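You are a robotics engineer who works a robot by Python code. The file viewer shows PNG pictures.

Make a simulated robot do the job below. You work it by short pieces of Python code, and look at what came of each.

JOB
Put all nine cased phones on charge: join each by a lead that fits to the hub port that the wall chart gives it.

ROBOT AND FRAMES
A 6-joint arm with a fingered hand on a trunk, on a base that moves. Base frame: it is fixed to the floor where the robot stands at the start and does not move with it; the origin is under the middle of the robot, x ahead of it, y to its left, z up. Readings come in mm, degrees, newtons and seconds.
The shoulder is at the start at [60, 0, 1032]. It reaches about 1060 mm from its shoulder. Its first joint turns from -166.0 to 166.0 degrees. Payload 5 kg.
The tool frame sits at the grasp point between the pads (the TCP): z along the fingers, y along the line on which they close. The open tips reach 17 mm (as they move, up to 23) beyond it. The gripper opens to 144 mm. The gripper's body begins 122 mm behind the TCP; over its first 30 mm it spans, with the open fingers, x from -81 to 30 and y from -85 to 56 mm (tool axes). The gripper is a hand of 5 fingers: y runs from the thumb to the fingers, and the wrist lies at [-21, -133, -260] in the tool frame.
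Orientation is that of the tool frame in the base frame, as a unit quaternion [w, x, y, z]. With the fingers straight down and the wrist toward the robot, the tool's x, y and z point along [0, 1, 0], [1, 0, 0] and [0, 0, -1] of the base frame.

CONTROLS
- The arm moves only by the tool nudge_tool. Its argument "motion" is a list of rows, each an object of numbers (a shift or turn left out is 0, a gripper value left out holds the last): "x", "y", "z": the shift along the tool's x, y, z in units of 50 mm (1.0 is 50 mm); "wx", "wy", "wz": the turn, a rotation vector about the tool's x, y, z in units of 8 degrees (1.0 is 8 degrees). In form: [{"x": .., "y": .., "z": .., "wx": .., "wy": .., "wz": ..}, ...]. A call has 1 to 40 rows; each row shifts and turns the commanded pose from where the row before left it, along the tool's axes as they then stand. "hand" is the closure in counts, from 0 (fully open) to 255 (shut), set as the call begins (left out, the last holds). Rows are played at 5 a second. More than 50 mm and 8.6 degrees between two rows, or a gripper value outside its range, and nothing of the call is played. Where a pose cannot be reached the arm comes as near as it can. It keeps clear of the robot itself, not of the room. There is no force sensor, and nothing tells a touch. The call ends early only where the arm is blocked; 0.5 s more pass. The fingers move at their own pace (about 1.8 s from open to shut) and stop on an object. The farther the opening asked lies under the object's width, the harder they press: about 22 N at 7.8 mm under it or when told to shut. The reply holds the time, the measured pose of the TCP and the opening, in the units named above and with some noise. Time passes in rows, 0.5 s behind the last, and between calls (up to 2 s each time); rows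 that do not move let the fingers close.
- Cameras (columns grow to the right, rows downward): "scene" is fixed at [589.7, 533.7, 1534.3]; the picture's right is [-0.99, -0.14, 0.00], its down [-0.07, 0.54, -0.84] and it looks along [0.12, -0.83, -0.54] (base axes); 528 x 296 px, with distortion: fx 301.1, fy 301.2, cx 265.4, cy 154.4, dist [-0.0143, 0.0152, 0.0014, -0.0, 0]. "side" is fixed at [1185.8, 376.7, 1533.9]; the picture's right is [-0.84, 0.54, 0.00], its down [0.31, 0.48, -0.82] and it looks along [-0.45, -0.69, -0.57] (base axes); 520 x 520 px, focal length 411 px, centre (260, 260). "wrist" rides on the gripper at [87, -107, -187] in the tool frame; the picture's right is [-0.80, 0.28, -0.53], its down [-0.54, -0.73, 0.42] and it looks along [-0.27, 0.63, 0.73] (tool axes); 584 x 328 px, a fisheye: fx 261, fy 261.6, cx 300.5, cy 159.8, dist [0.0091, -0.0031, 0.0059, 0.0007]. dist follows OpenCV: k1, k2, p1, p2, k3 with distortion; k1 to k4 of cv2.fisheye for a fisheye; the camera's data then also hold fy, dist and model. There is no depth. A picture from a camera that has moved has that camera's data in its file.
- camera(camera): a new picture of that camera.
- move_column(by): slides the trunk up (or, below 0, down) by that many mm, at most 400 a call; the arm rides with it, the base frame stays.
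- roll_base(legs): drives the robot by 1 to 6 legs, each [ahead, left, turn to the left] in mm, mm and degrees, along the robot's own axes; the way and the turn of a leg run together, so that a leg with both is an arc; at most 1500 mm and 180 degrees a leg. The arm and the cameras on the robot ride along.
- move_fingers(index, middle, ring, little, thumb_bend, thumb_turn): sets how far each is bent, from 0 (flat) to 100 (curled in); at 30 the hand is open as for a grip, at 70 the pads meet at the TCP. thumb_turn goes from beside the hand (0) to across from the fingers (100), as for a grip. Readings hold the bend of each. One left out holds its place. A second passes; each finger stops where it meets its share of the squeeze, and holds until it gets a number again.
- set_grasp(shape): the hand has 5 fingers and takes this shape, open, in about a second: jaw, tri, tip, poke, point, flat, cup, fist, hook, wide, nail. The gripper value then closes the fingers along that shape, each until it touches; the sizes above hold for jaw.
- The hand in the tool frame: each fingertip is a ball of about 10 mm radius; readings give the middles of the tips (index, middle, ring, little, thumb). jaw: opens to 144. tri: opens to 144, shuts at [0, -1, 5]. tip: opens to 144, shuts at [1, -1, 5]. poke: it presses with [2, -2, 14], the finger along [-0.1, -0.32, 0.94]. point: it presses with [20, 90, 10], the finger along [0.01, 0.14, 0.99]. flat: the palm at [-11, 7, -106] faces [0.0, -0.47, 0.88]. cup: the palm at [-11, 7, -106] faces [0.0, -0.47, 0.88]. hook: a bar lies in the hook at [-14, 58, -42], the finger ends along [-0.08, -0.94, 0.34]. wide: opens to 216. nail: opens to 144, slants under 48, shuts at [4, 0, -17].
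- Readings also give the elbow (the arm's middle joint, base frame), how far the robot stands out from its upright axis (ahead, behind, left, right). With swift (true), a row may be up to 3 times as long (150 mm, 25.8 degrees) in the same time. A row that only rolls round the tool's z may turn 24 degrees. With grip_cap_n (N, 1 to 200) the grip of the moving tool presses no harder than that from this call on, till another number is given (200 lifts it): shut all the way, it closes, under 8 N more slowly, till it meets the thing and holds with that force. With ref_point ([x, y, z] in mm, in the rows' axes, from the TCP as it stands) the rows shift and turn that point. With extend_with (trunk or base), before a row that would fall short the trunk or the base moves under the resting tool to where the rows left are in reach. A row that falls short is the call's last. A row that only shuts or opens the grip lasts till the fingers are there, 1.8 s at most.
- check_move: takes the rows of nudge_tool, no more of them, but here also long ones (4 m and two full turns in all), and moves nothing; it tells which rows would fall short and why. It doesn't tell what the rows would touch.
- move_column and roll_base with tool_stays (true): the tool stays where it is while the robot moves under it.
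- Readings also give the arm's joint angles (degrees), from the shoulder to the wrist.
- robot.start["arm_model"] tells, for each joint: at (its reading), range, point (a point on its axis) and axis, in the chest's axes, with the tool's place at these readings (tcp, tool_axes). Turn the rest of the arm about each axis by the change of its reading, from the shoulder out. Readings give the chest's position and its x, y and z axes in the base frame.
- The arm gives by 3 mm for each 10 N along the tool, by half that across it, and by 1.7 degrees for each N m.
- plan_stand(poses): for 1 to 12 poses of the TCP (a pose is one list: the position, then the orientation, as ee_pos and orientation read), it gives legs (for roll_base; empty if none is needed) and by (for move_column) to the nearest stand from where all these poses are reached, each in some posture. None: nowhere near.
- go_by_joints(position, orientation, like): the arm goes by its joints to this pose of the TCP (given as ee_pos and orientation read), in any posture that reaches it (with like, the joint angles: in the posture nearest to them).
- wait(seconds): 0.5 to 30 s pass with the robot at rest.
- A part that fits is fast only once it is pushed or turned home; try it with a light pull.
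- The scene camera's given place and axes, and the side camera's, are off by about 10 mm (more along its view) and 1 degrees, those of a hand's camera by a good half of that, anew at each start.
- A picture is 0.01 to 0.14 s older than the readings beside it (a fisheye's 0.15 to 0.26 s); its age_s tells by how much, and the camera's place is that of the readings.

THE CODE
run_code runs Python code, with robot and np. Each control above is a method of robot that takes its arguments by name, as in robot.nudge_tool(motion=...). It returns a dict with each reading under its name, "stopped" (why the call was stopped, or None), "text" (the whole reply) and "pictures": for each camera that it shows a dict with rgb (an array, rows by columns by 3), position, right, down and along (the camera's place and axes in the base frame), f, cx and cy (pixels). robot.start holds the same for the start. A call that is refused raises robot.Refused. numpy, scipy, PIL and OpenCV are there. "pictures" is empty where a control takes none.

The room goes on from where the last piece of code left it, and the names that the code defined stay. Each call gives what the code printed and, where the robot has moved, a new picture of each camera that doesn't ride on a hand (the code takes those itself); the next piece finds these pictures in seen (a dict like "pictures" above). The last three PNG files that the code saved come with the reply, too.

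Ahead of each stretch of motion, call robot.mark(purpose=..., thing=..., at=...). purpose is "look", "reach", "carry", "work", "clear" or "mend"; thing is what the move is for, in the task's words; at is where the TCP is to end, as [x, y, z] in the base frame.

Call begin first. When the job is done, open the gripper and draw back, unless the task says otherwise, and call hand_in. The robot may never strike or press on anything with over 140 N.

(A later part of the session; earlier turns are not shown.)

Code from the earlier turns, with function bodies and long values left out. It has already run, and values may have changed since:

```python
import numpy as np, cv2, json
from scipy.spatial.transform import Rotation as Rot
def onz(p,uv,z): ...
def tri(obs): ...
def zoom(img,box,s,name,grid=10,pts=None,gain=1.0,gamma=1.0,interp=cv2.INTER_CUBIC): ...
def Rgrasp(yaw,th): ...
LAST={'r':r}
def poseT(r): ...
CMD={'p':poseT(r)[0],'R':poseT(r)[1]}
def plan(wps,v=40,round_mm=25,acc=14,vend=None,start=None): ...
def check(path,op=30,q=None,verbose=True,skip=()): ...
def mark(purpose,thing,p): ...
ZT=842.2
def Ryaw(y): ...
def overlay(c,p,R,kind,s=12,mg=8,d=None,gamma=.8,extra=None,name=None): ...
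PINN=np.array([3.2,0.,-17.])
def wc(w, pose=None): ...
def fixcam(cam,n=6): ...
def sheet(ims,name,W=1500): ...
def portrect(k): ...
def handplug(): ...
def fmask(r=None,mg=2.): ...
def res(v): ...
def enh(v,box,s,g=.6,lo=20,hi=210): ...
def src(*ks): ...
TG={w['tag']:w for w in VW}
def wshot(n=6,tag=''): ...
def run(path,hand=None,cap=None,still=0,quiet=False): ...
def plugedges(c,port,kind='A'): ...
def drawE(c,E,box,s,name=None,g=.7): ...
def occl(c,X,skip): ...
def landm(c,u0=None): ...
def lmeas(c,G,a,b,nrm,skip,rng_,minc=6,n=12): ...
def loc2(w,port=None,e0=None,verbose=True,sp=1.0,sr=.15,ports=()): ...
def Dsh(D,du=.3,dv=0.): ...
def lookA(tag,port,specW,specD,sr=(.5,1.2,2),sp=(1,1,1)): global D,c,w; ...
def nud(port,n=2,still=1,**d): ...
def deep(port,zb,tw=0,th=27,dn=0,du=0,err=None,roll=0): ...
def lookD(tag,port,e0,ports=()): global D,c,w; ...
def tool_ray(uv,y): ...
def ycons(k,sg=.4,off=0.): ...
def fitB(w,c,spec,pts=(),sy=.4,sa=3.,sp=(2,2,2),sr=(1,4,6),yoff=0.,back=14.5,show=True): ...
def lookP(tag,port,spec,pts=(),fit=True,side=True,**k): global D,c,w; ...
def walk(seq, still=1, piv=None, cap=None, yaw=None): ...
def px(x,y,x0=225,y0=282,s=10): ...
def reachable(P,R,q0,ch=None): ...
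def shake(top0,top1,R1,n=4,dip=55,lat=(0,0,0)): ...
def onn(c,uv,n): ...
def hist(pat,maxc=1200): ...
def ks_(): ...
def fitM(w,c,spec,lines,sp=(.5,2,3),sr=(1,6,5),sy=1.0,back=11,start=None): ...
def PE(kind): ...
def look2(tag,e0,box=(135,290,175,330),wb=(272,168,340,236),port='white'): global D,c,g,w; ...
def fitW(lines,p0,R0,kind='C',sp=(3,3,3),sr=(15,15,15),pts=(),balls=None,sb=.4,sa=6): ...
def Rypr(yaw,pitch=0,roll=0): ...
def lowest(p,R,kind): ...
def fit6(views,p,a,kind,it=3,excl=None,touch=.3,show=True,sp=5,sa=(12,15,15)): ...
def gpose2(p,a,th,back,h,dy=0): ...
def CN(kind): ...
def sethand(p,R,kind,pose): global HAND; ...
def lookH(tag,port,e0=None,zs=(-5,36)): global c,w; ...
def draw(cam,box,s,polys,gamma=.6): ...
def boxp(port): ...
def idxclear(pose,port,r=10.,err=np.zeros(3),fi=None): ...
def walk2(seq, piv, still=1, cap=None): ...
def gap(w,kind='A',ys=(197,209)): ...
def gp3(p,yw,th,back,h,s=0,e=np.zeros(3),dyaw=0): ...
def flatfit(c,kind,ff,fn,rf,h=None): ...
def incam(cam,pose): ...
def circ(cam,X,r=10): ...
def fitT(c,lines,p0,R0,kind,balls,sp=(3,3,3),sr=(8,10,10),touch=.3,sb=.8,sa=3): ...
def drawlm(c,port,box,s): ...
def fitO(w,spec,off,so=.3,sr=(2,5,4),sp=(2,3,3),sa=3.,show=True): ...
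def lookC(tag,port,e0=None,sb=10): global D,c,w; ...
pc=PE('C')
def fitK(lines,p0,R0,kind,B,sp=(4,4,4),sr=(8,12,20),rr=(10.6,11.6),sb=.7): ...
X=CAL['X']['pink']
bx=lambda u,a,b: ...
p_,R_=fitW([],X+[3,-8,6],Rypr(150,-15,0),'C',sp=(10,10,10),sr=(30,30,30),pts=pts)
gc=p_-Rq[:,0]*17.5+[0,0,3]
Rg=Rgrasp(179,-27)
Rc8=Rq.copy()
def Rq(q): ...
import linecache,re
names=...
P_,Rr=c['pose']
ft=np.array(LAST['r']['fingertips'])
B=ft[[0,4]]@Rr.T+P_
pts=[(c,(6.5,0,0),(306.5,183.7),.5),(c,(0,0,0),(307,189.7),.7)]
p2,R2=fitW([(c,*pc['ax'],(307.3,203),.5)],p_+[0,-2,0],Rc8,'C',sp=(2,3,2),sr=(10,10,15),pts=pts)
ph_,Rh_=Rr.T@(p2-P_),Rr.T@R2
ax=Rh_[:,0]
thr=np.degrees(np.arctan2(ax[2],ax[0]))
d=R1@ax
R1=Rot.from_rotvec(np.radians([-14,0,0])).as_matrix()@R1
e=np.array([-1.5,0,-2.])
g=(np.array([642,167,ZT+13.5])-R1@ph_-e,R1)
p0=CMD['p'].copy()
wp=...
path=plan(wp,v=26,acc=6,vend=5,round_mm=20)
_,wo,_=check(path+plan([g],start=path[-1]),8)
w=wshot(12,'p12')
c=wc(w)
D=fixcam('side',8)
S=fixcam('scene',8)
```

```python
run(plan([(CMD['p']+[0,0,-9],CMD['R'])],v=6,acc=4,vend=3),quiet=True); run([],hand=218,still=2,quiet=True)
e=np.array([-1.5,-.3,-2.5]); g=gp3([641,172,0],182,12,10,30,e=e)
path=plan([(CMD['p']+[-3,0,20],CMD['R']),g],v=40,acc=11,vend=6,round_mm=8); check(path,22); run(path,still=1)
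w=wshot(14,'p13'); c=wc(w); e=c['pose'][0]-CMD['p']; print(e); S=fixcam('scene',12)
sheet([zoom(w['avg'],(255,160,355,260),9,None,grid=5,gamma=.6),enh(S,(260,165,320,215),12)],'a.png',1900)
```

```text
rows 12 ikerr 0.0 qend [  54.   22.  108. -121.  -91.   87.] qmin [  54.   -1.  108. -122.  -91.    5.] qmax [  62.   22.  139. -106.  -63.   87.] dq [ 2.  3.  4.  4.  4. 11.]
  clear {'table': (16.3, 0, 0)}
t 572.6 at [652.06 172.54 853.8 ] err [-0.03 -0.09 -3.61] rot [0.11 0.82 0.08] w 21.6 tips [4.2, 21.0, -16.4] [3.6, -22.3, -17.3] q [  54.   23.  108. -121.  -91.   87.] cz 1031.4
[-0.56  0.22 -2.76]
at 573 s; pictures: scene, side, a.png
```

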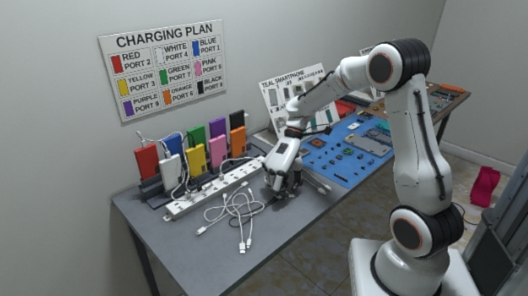

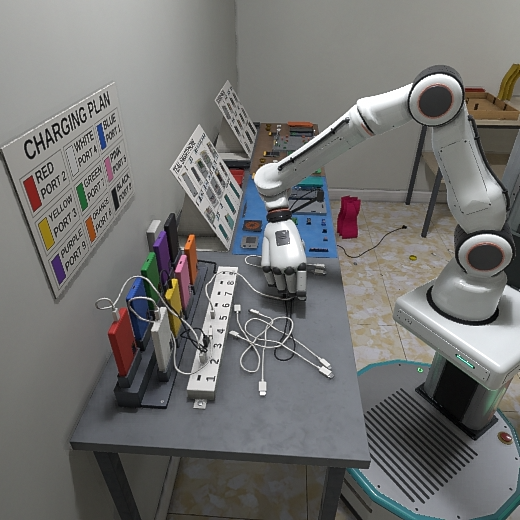

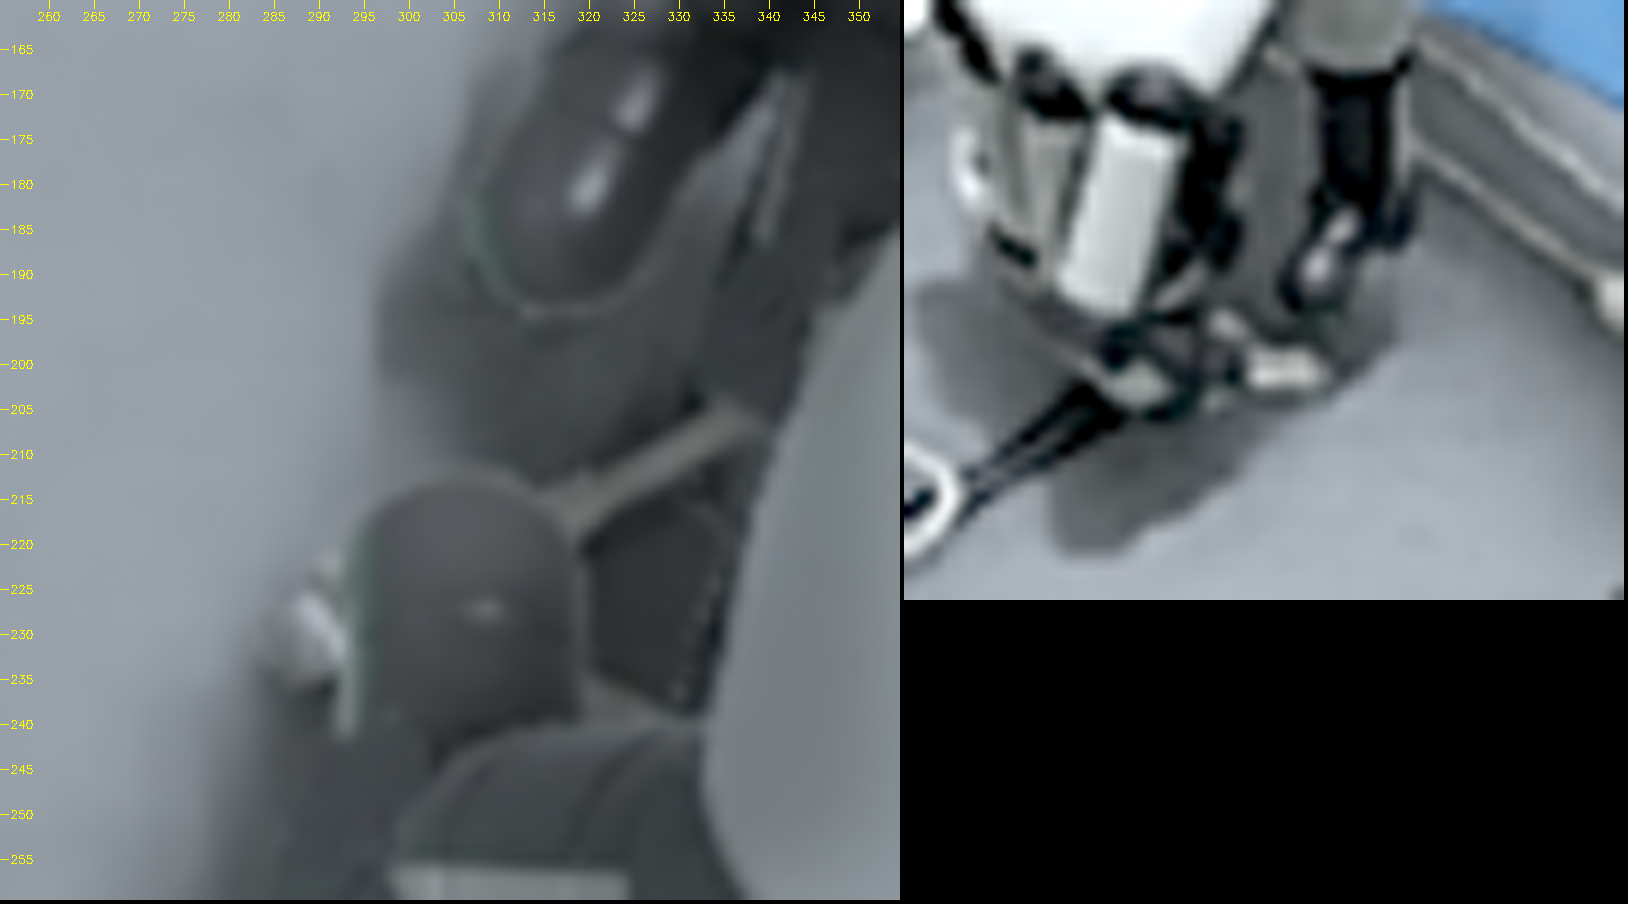

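```python
a=np.ravel(onz(c,(286,232),ZT+3)); b=np.ravel(onz(c,(319,215),ZT+6)); yC=np.degrees(np.arctan2(*(a-b)[[1,0]]))%360; pC=a-Ryaw(yC)[:,0]*6.5; print(a,b,yC)
g=gp3(pC,yC-4,16,11,19,s=2,e=e); path=plan([g],v=40,acc=11,vend=6); _,wo,_=check(path,22); assert wo['table'][0]>3
mark('reach','phone plug of the lead for the pink phone',gp3(pC,yC,16,13,10)[0]); run(path,still=1)
w=wshot(16,'p14'); c=wc(w); e=c['pose'][0]-CMD['p']; print(e); S=fixcam('scene',12)
pC,aC=fit6([c],np.r_[pC[:2],ZT+3.5],(yC,5,0),'C',excl=fmask(),touch=.05,show=False)
sheet([overlay(c,pC,Rypr(*aC),'C',s=10,mg=20,gamma=.6),overlay(S,pC,Rypr(*aC),'C',s=14,mg=12)],'a.png',1900)
```

```text
[645.22 149.35 845.2 ] [668.57 179.07 848.2 ] 231.84438879449982
rows 10 ikerr 0.0 qend [  42.   32.   95. -133. -111.   75.] qmin [  42.   23.   95. -133. -111.   75.] qmax [  53.   32.  108. -121.  -92.   86.] dq [2. 2. 2. 2. 3. 2.]
  clear {'table': (9.4, 0, 9)}
t 574.9 at [654.48 162.94 842.7 ] err [-0.13  0.4  -4.03] rot [0.07 0.44 0.24] w 21.6 tips [4.2, 21.0, -16.4] [3.6, -22.3, -17.3] q [  42.   33.   95. -133. -111.   75.] cz 1031.4
[-0.51  0.29 -3.19]
fit6 [650.4 155.  847.6] h 5.4 ypr [238.5  -1.8  15.8] rms 5.8 low -0.0
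at 575 s; pictures: scene, side, a.png
```

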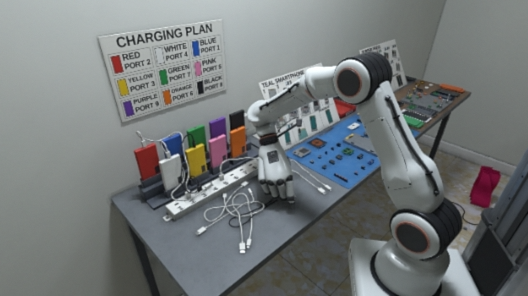

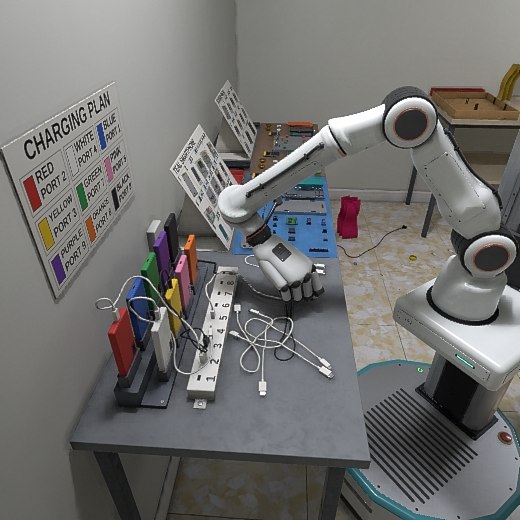

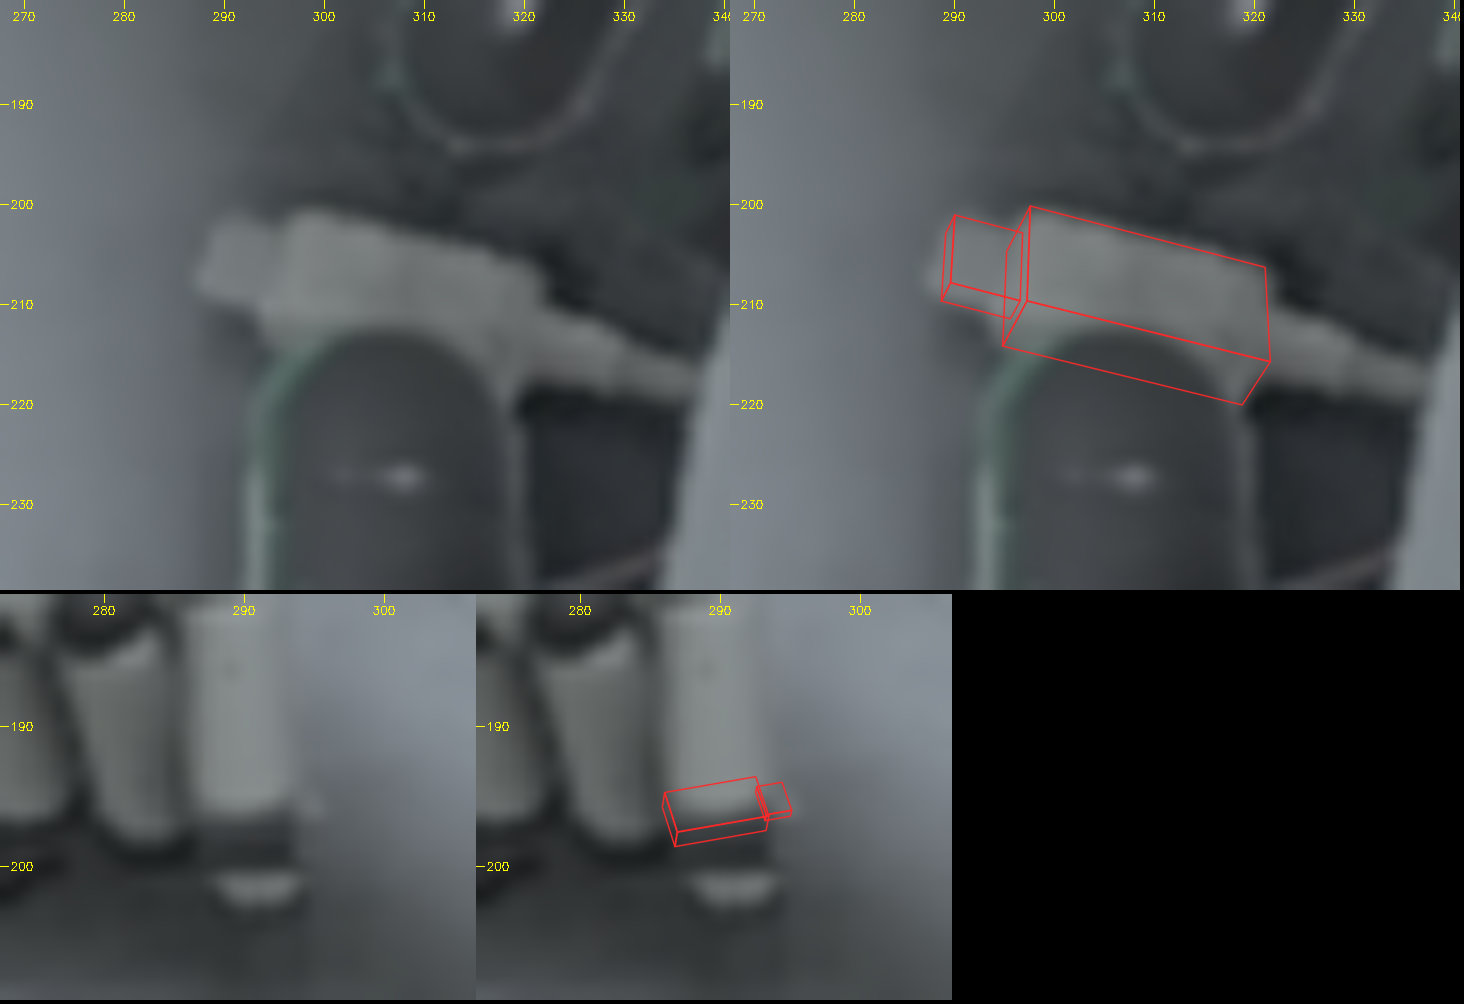

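```python
c13=wc(TG['p13'])
for nm,u1,u2 in(('tip',(286,232),(288,205.5)),('relief',(321.5,214),(329.5,215.5))): X_,e_=tri([(c13,u1),(c,u2)]); print(nm,(X_-[0,0,ZT]).round(1),np.round(e_,1).tolist())
pC=np.array([650.4,154.5,0]); gc=pC-Ryaw(236)[:,0]*8+[-1.2,0,0]
g=gp3(gc,217,12,0,9.8,s=1.2,e=np.array([e[0],e[1],-2.5]))
run(plan([(g[0]+[0,0,7],g[1]),g],v=22,acc=8,vend=4,round_mm=3),hand=221,still=1,quiet=True); run([],hand=255,cap=5,still=4)
w=wshot(12,'p15'); c=wc(w); e=c['pose'][0]-CMD['p']; print(e)
sheet([zoom(w['avg'],(265,170,345,240),12,None,grid=5,gamma=.6)],'a.png',1900)
```

```text
tip [645.5 150.    1.5] [[0.0, -0.0], [-0.0, 0.0]]
relief [669.3 178.9  10.7] [[0.1, -0.3], [-0.3, 0.1]]
t 577.9 at [652.11 161.76 834.3 ] err [-1.02  0.2  -2.91] rot [-0.22  0.63  0.1 ] w 8.2 tips [5.0, 12.7, -16.5] [3.3, -15.4, -17.7] q [  46.   31.   99. -130. -104.   74.] cz 1031.4
[-1.39 -0.43 -2.85]
at 578 s; pictures: scene, side, a.png
```

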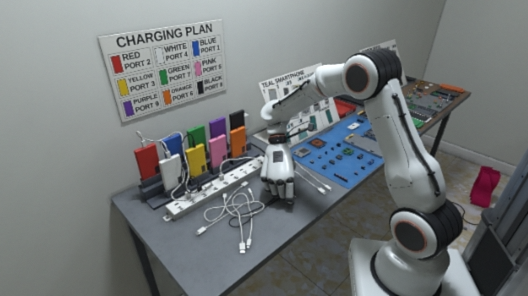

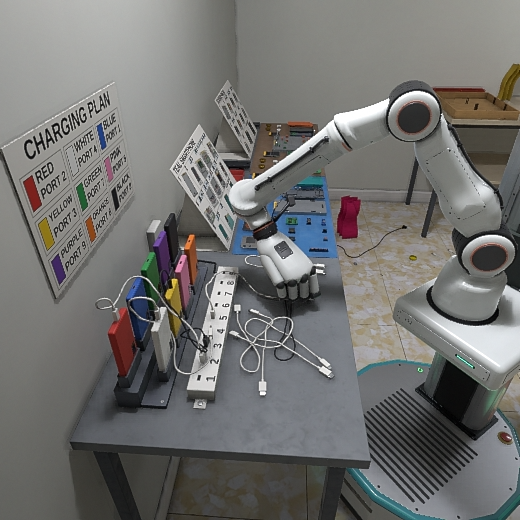

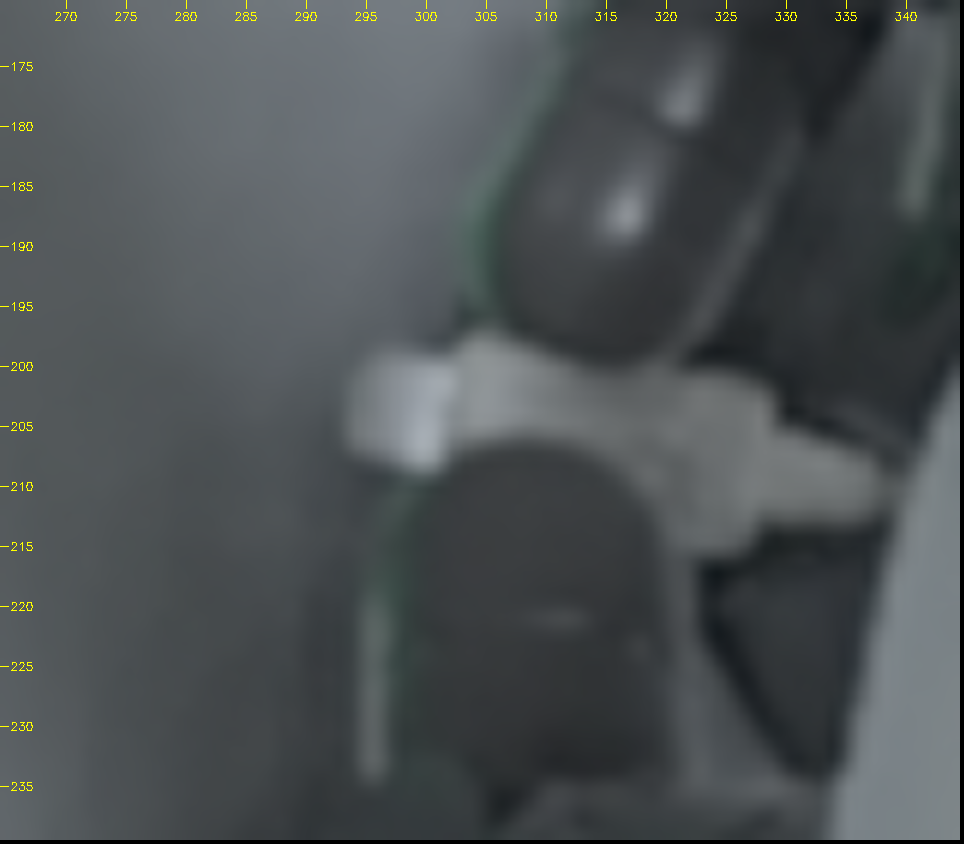

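```python
P_,Rr=c['pose']; ft=np.array(LAST['r']['fingertips']); B=ft[[0,4]]@Rr.T+P_
L=[(c,*pc['far'],(305,197),.4),(c,*pc['far'],(326,200.8),.4),(c,*pc['fr'],(329.3,204),.4),(c,*pc['near'],(324,216),.5),(c,*pc['mfar'],(297,198.7),.4),(c,*pc['mnear'],(297,208.3),.4),(c,(6.5,-4,0),(6.5,4,0),(293.4,204),.4),(c,*pc['ax'],(334,209.7),.4)]
p3,R3=fitT(c,L,np.array([649.,155.,ZT+3.3]),Rypr(226,13,0),'C',B,sa=8); sethand(p3,R3,'C',c['pose']); ph,Rh=handplug(); print(((B-p3)@R3).round(1),np.degrees(np.arcsin(-R3[2,0])))
y3=np.degrees(np.arctan2(R3[1,0],R3[0,0])); R4=Ryaw(186-y3)@R3; p4=np.array([667.,172.,0])+R4[:,0]*23.2; p4[2]=p3[2]+.5
Rg=R4@Rh.T; g=(p4-Rg@ph-e,Rg); p0=CMD['p'].copy()
mid=Rot.from_matrix([CMD['R'],Rg]).mean().as_matrix()
path=plan([(p0+[-1,0,3],CMD['R']),((p0+g[0])/2+[-2,0,4],mid),(g[0]+[0,0,3],Rg),g],v=40,acc=11,vend=4,round_mm=2); check(path,8)
run(path,quiet=True); run([],hand=226,still=1,quiet=True)
g2=gp3(p4,185,13,13,9.6,s=1.2,e=np.array([e[0],e[1],-2.6])); print(g2[0]-CMD['p']); run(plan([g2],v=12,acc=6),still=1)
w=wshot(16,'p16'); c=wc(w); e=c['pose'][0]-CMD['p']; print(e); S=fixcam('scene',12)
pC,aC=fit6([c],p4,(190,14,0),'C',excl=fmask(),touch=.05,show=False)
sheet([overlay(c,pC,Rypr(*aC),'C',s=12,mg=14,gamma=.6),overlay(S,pC,Rypr(*aC),'C',s=14,mg=12)],'a.png',1900)
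```

```text
v [-1.2  0.7  0.5 -4.   6.6 -3. ] sd [0.2 0.4 0.6 5.9 5.5 2.9] res [ 1.3  1.2 -1.7 -1.6  0.1 -1.5  1.6  0.1 -0.4 -0.1  0.3]
tip [14.27 -2.53 -6.54] rot [-6.  11.8  5.9] pinch [  0.3  -1.  -15.3]
[[ -8.  -14.3   1.9]
 [ -7.5  13.7   5.2]] 19.428687546712823
rows 9 ikerr 0.0 qend [  54.   24.  109. -121.  -88.   85.] qmin [  47.   24.  100. -129. -104.   74.] qmax [  54.   30.  109. -121.  -88.   86.] dq [1. 1. 2. 2. 3. 2.]
  clear {'table': (0.5, 0, 8)}
[ 5.77  0.21 -0.59]
t 583.0 at [656.97 173.52 833.3 ] err [-1.8   1.11 -3.82] rot [0.12 0.57 0.29] w 16.1 tips [4.3, 19.0, -15.0] [2.1, -19.8, -18.2] q [  53.   27.  106. -122.  -91.   85.] cz 1031.5
[-2.29  0.71 -3.08]
fit6 [648.7 166.3 858. ] h 15.8 ypr [156.7 -33.8   1.9] rms 18.6 low 0.0
at 583 s; pictures: scene, side, a.png
```

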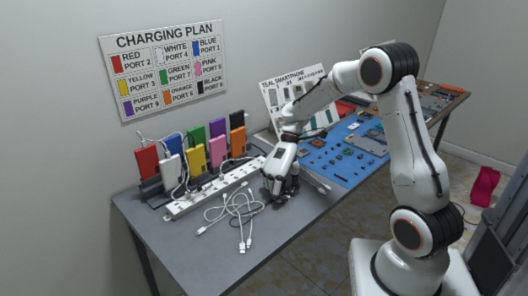

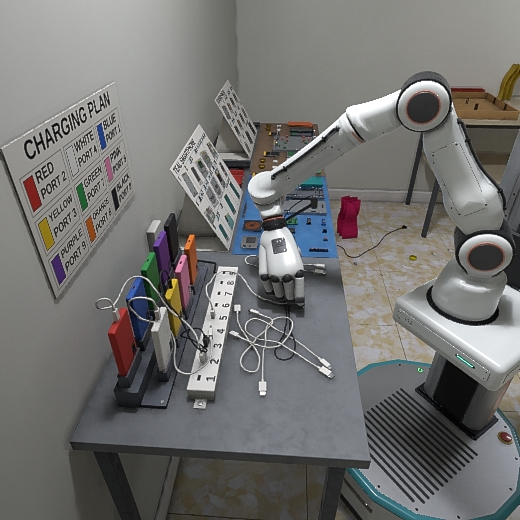

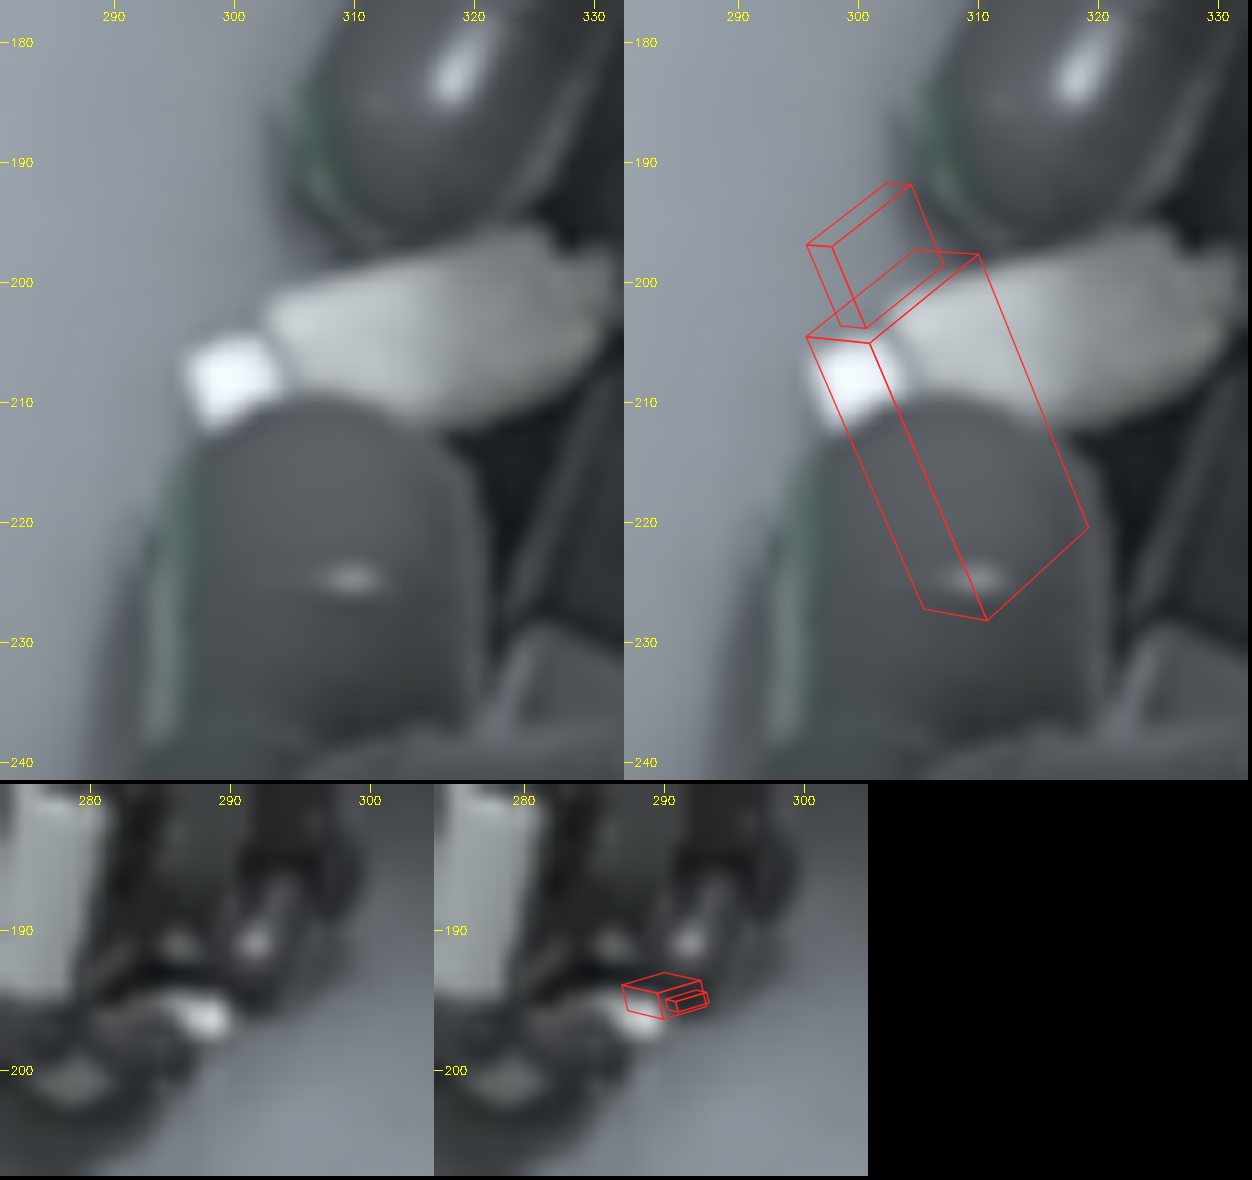

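```python
P_,Rr=c['pose']; ft=np.array(LAST['r']['fingertips']); B=ft[[0,4]]@Rr.T+P_
L=[(c,*pc['far'],(305,200.3),.4),(c,*pc['far'],(324,195.4),.4),(c,*pc['fr'],(326.5,197),.5),(c,*pc['near'],(317,212.2),.5),(c,*pc['near'],(327,208),.5),(c,*pc['mfar'],(299,204.5),.4),(c,(6.5,-4,0),(6.5,4,0),(296.3,209),.4),(c,*pc['sf'],(303.6,205),.5),(c,*pc['ax'],(332,200),1.),(S,*pc['ax'],(288.5,196.5),.5),(S,*pc['ax'],(281,195.3),.8)]
p3,R3=fitT(c,L,np.array([651.,168.,ZT+3.3]),Rypr(222,15,0),'C',None,sr=(20,12,15)); print((p3-[0,0,ZT]).round(1),np.degrees([np.arctan2(R3[1,0],R3[0,0]),np.arcsin(-R3[2,0]),np.arcsin(R3[2,1])]).round(1),((B-p3)@R3).round(1))
print([np.ravel(onz(c,uv,ZT+7.5)).round(1) for uv in((323,227),(331,207))])
sheet([overlay(c,p3,R3,'C',s=12,mg=14,gamma=.6),overlay(S,p3,R3,'C',s=14,mg=12)],'a.png',1900)
```

```text
v [ 2.4 -0.4  0.9  9.8 -5.8  1.5] sd [ 0.3  0.5  1.  11.1  2.5  1.4] res [ 0.  -0.3  0.3 -1.4  1.2  0.4 -0.3 -0.1  0.  -0.7 -0.5  0.1]
[653.4 167.6   4.2] [-137.     9.1    9.9] [[-17.4 -16.9   3.6]
 [  3.4  16.1   3.6]]
[array([675. , 158.3, 849.7]), array([675.3, 180.2, 849.7])]
at 583 s; pictures: a.png
```

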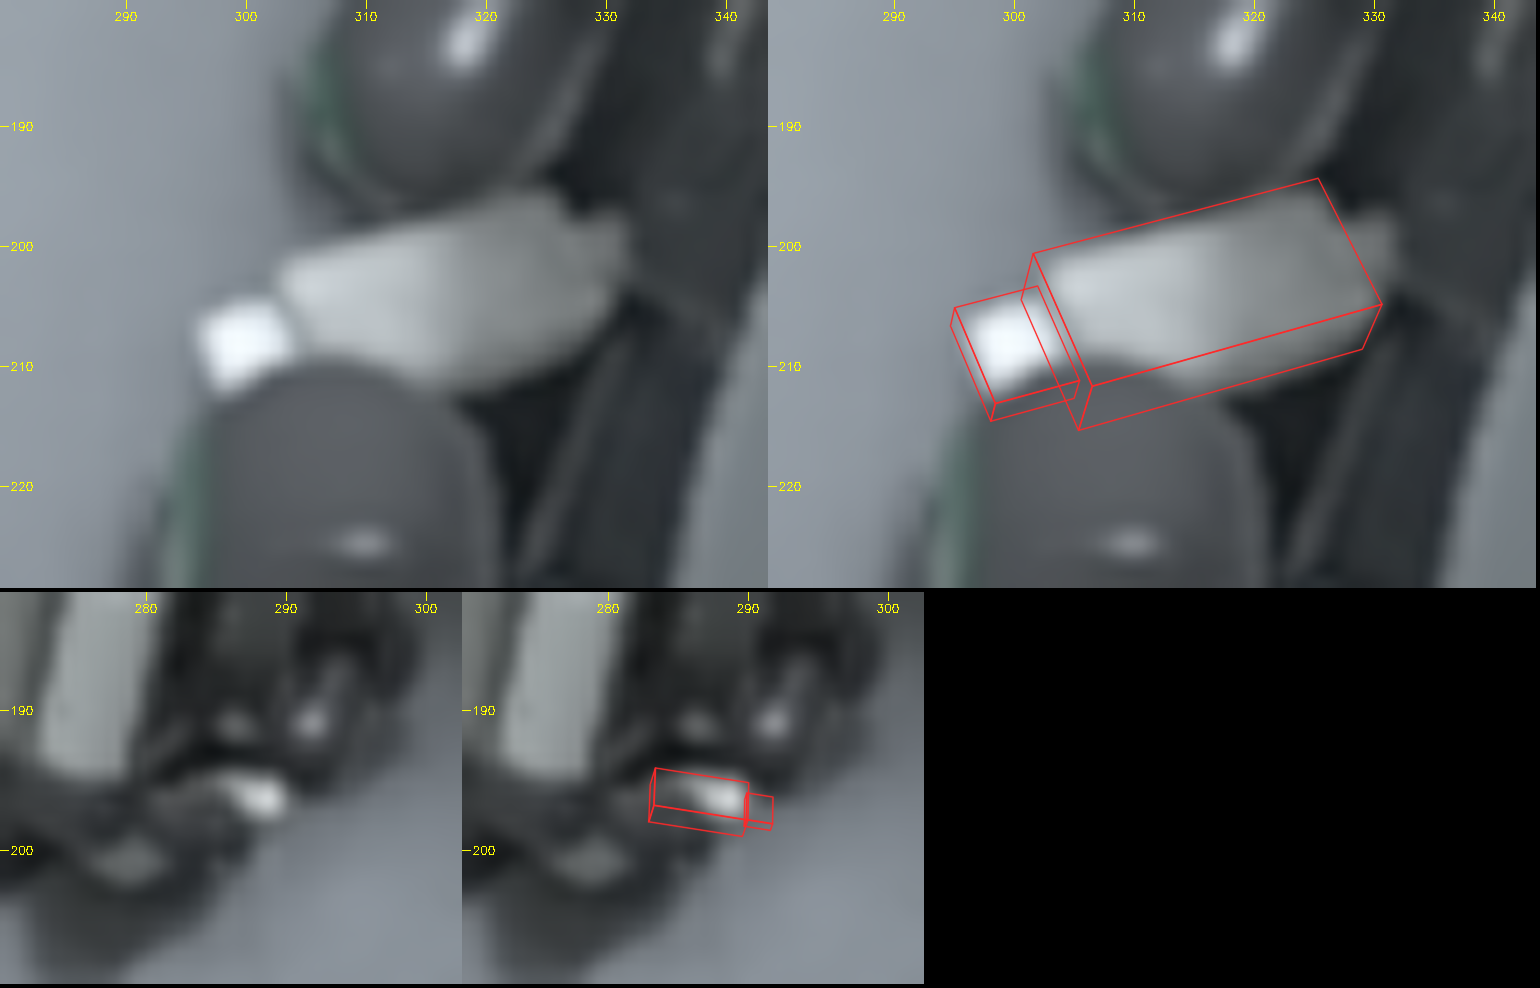

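```python
gc=p3-R3[:,0]*13.2
g=gp3(gc,196,13,0,9.3,s=1.2,e=np.array([e[0]+.4,e[1],-2.8])); print(g[0]-CMD['p'])
run(plan([g],v=24,acc=9),still=1,quiet=True); run([],hand=255,cap=6,still=4)
w=wshot(16,'p17'); c=wc(w); e=c['pose'][0]-CMD['p']; print(e); S=fixcam('scene',12)
sheet([zoom(w['avg'],(275,175,345,235),14,None,grid=5,gamma=.6),zoom(S['avg'],(272,185,302,207),20,None,grid=2,gamma=.7)],'a.png',1900)
```

```text
[ 4.99  4.32 -0.1 ]
t 586.2 at [663.68 177.26 833.6 ] err [-0.08  0.53 -3.42] rot [0.13 0.55 0.09] w 7.8 tips [5.4, 14.7, -16.2] [3.0, -14.4, -18.0] q [  50.   29.  101. -124.  -96.   83.] cz 1031.5
[-0.76  0.47 -2.56]
at 586 s; pictures: scene, side, a.png
```

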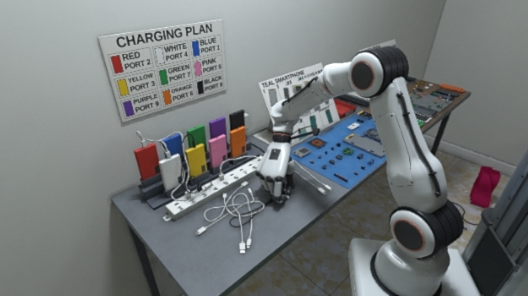

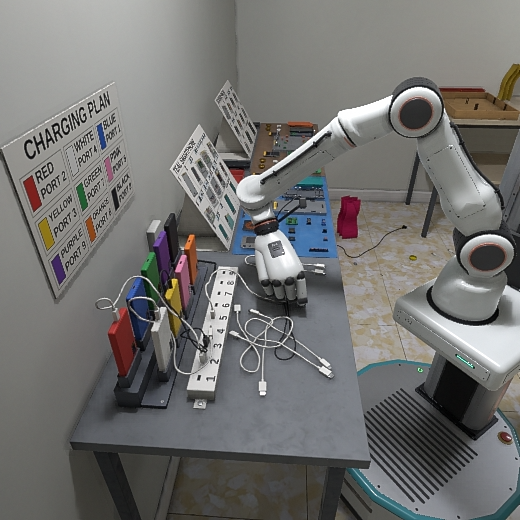

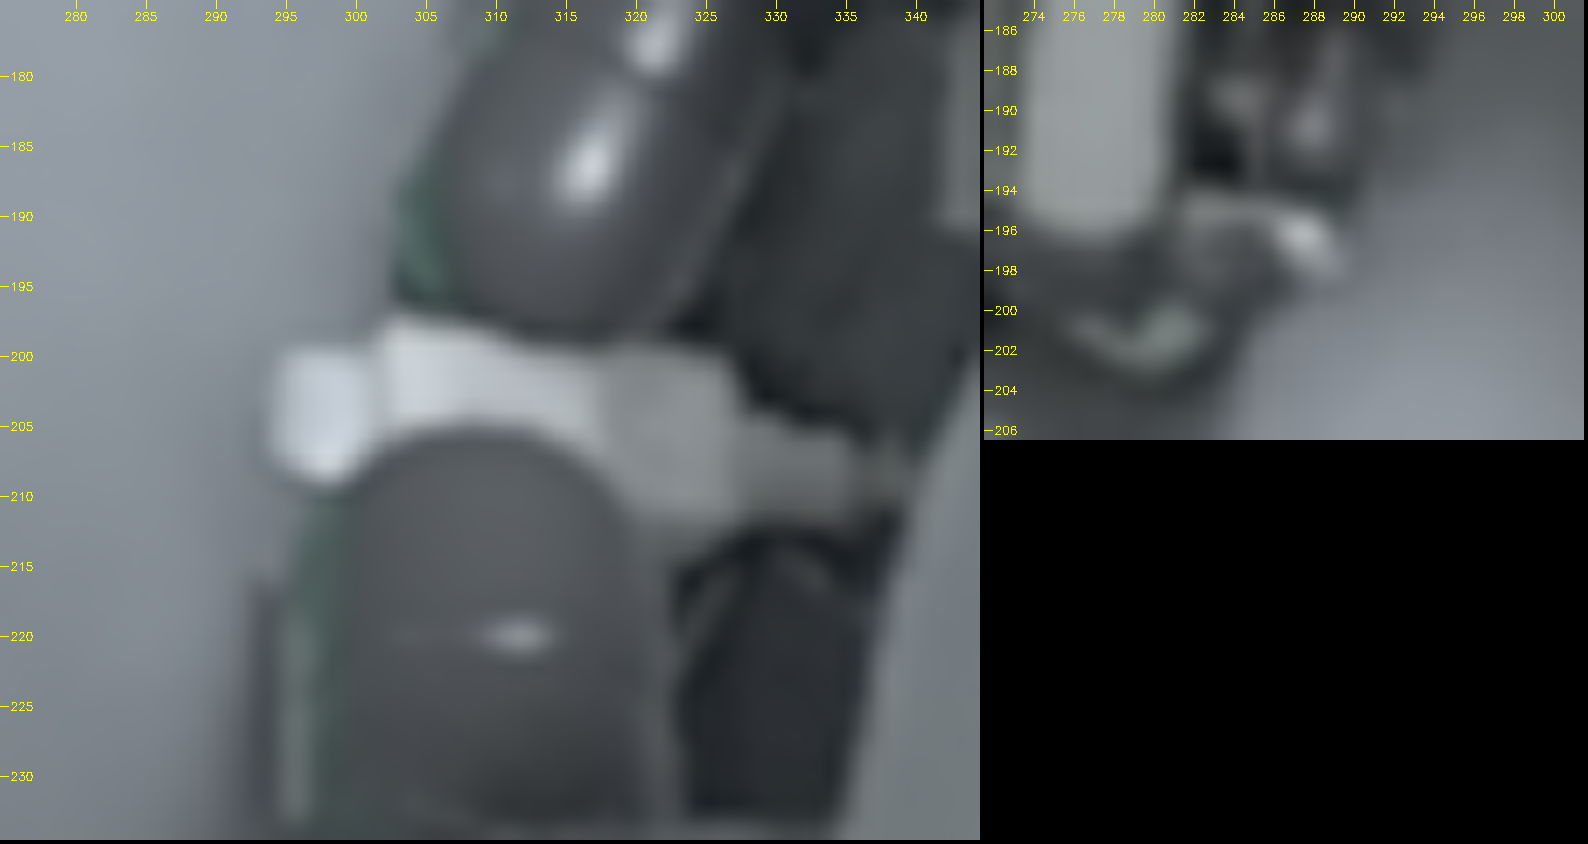

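```python
P_,Rr=c['pose']; ft=np.array(LAST['r']['fingertips']); B=ft[[0,4]]@Rr.T+P_
L=[(c,*pc['far'],(303.5,197.2),.4),(c,*pc['far'],(325,199.6),.4),(c,*pc['fr'],(327.4,202),.5),(c,*pc['mfar'],(297,199.1),.4),(c,*pc['mnear'],(297,209.2),.5),(c,(6.5,-4,0),(6.5,4,0),(293.8,204),.4),(c,*pc['ax'],(332,208.3),.4),(S,*pc['ax'],(287.5,196.6),.5)]
p3,R3=fitT(c,L,np.array([653.,172.,ZT+3.3]),Rypr(208,13,0),'C',B,sr=(8,5,15),sa=15); print((p3-[0,0,ZT]).round(1),np.degrees([np.arctan2(R3[1,0],R3[0,0]),np.arcsin(-R3[2,0]),np.arcsin(R3[2,1])]).round(1),((B-p3)@R3).round(1))
print([np.ravel(onz(c,uv,ZT+7.5)).round(1) for uv in((330,213.5),(324,224),(336,218))],B.round(1))
D=fixcam('side',10); sheet([enh(D,(200,255,320,350),9)],'a.png')
```

```text
v [ 4.3  1.3  0.2 -2.5 -2.1  1.7] sd [0.3 0.4 0.5 4.5 4.  2. ] res [ 0.7  1.3  0.4  0.5 -2.  -0.5 -1.3 -1.4 -1.  -0.5  0.2]
[657.3 173.3   3.5] [-150.2   10.9   -2.1] [[ -9.9 -15.2   3.5]
 [ -6.   13.6   6.4]]
[array([682.7, 181.8, 849.7]), array([683.3, 169.3, 849.7]), array([689.5, 181.9, 849.7])] [[657.5 190.8 851.6]
 [668.3 163.6 852.6]]
at 586 s; pictures: a.png
```

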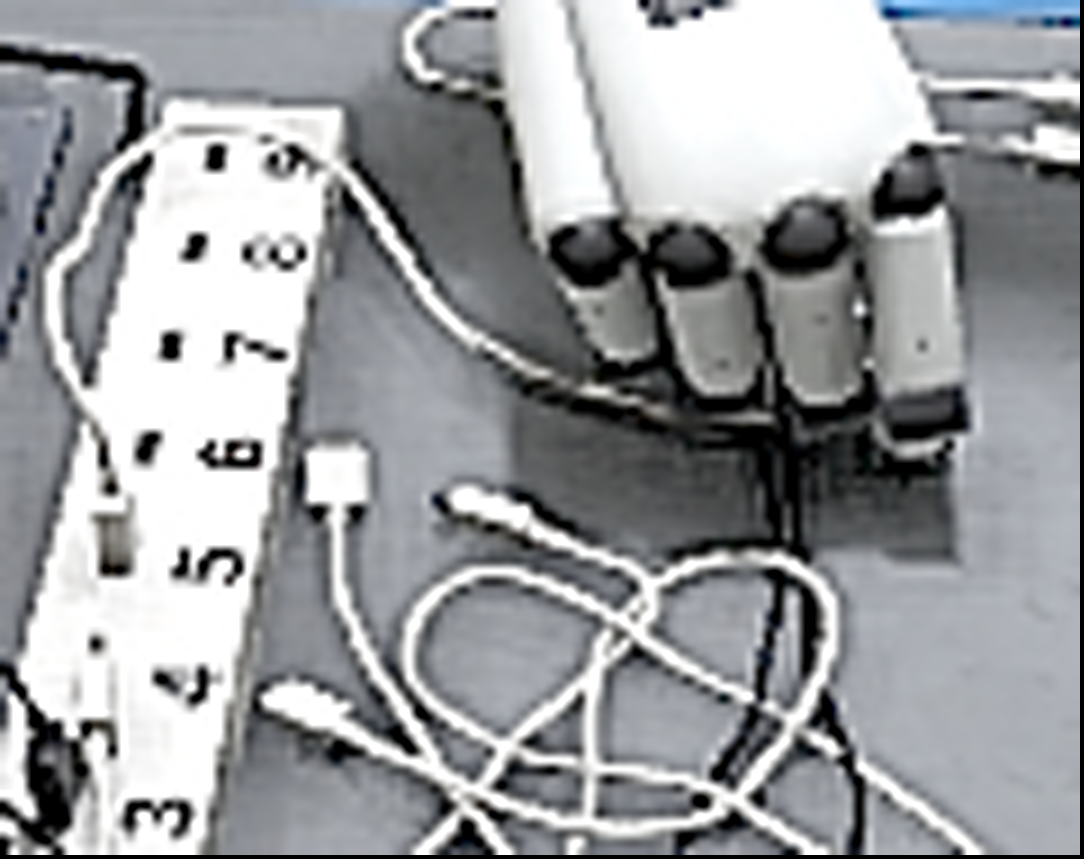

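```python
g=gp3([649,178,0],222,16,8,10.6,s=1.2,e=np.array([-.8,.4,-2.7])); 
run(plan([(CMD['p']+[-3,1,2],CMD['R']),g],v=30,acc=10,round_mm=2),quiet=True); run([],hand=216,still=2,quiet=True)
w=wshot(16,'p18'); c=wc(w); e=c['pose'][0]-CMD['p']; print(e)
sheet([zoom(w['avg'],(275,175,345,235),14,None,grid=5,gamma=.6)],'a.png',1900)
```

```text
[-0.65 -0.58 -3.3 ]
at 590 s; pictures: scene, side, a.png
```

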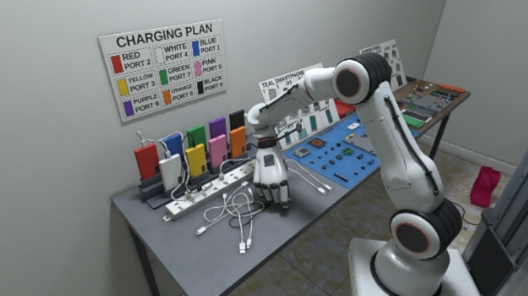

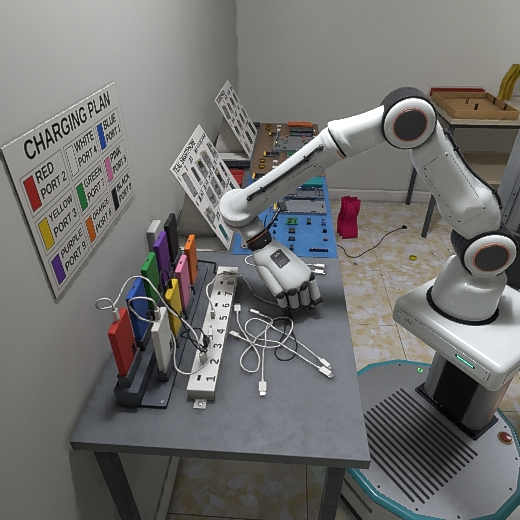

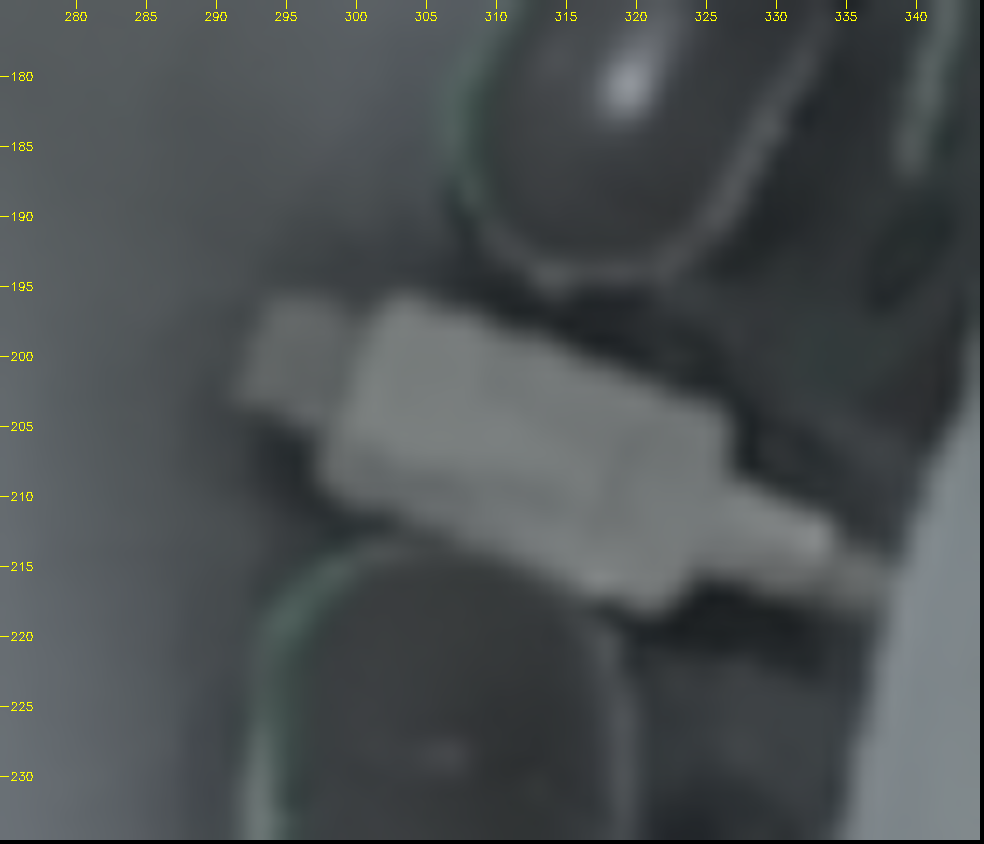

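```python
p0,y0=flatfit(c,'C',(302,195),(298.5,206),(327,204)); y0%=360
pC,aC=fit6([c],p0,(y0,3,0),'C',excl=fmask(),touch=.05,show=False,sa=(10,5,5)); Rp=Rypr(*aC); im0=overlay(c,pC,Rp,'C',s=10,mg=8,gamma=.6)
assert abs(aC[0]-y0)<8 and abs(aC[1])<16 and abs(aC[2])<15
gc=pC-Rp[:,0]*14.5; g=gp3(gc,aC[0]-2.5,22-max(aC[1],0),0,9.3,s=1.2,e=np.array([e[0],e[1],-2.8])); print(g[0]-CMD['p'],gc[2]-ZT)
run(plan([g],v=18,acc=9),still=1,quiet=True); run([],hand=255,cap=5,still=4)
w=wshot(16,'p19'); c=wc(w); e=c['pose'][0]-CMD['p']; print(e)
pC2,aC2=fit6([c],pC,aC,'C',excl=fmask(),touch=.05,show=False,sa=(6,3,3)); sethand(pC2,Rypr(*aC2),'C',c['pose'])
sheet([im0,overlay(c,pC2,Rypr(*aC2),'C',s=12,mg=8,gamma=.6)],'a.png',1900)
```

```text
flat [647.1 176.9 845.4] W 11.8 L 24.3
fit6 [647.9 177.3 845.9] h 3.7 ypr [223.    1.1   4.2] rms 4.1 low 0.0
[ 2.24  3.95 -1.  ] 3.946077210326507
t 592.5 at [654.83 187.37 834.1 ] err [-1.15  0.65 -3.18] rot [0.02 0.4  0.17] w 7.6 tips [6.0, 11.9, -16.1] [4.1, -16.4, -17.7] q [  40.   36.   93. -130. -111.   85.] cz 1031.4
[-1.02 -0.12 -2.36]
fit6 [649.8 177.7 848.2] h 6.0 ypr [225.9  -3.9  12.1] rms 7.6 low 0.0
tip [20.06 -3.92 -6.9 ] rot [12.7 -2.1  5.5] pinch [  4.4  -2.4 -11.8]
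at 593 s; pictures: scene, side, a.png
```

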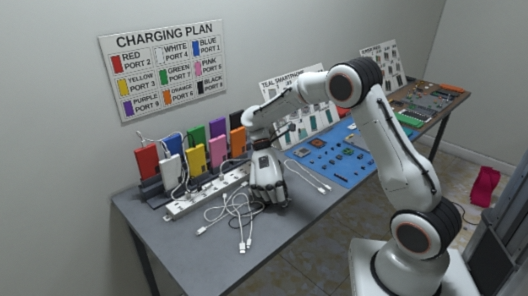

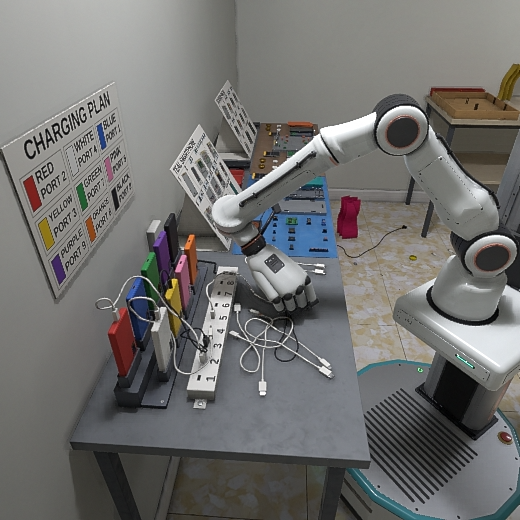

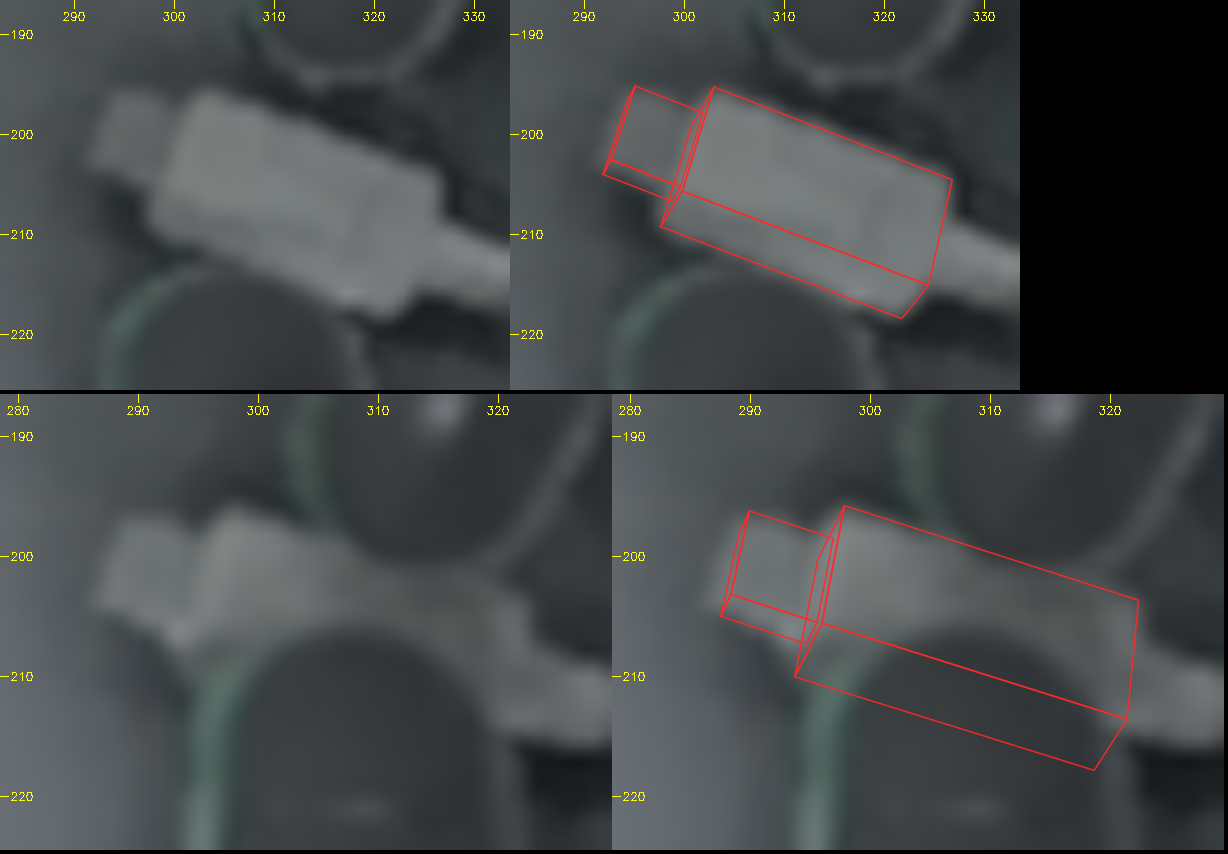

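```python
D=fixcam('side',8); S=fixcam('scene',8); w=wshot(8,'now')
sheet([zoom(D['avg'],(0,0,520,520),2,None,grid=50),zoom(w['avg'],(0,0,584,328),1.5,None,grid=50)],'a.png',1950)
zoom(S['avg'],(100,0,450,296),4,'b.png',grid=20);
```

```text
at 593 s; pictures: a.png, b.png
```

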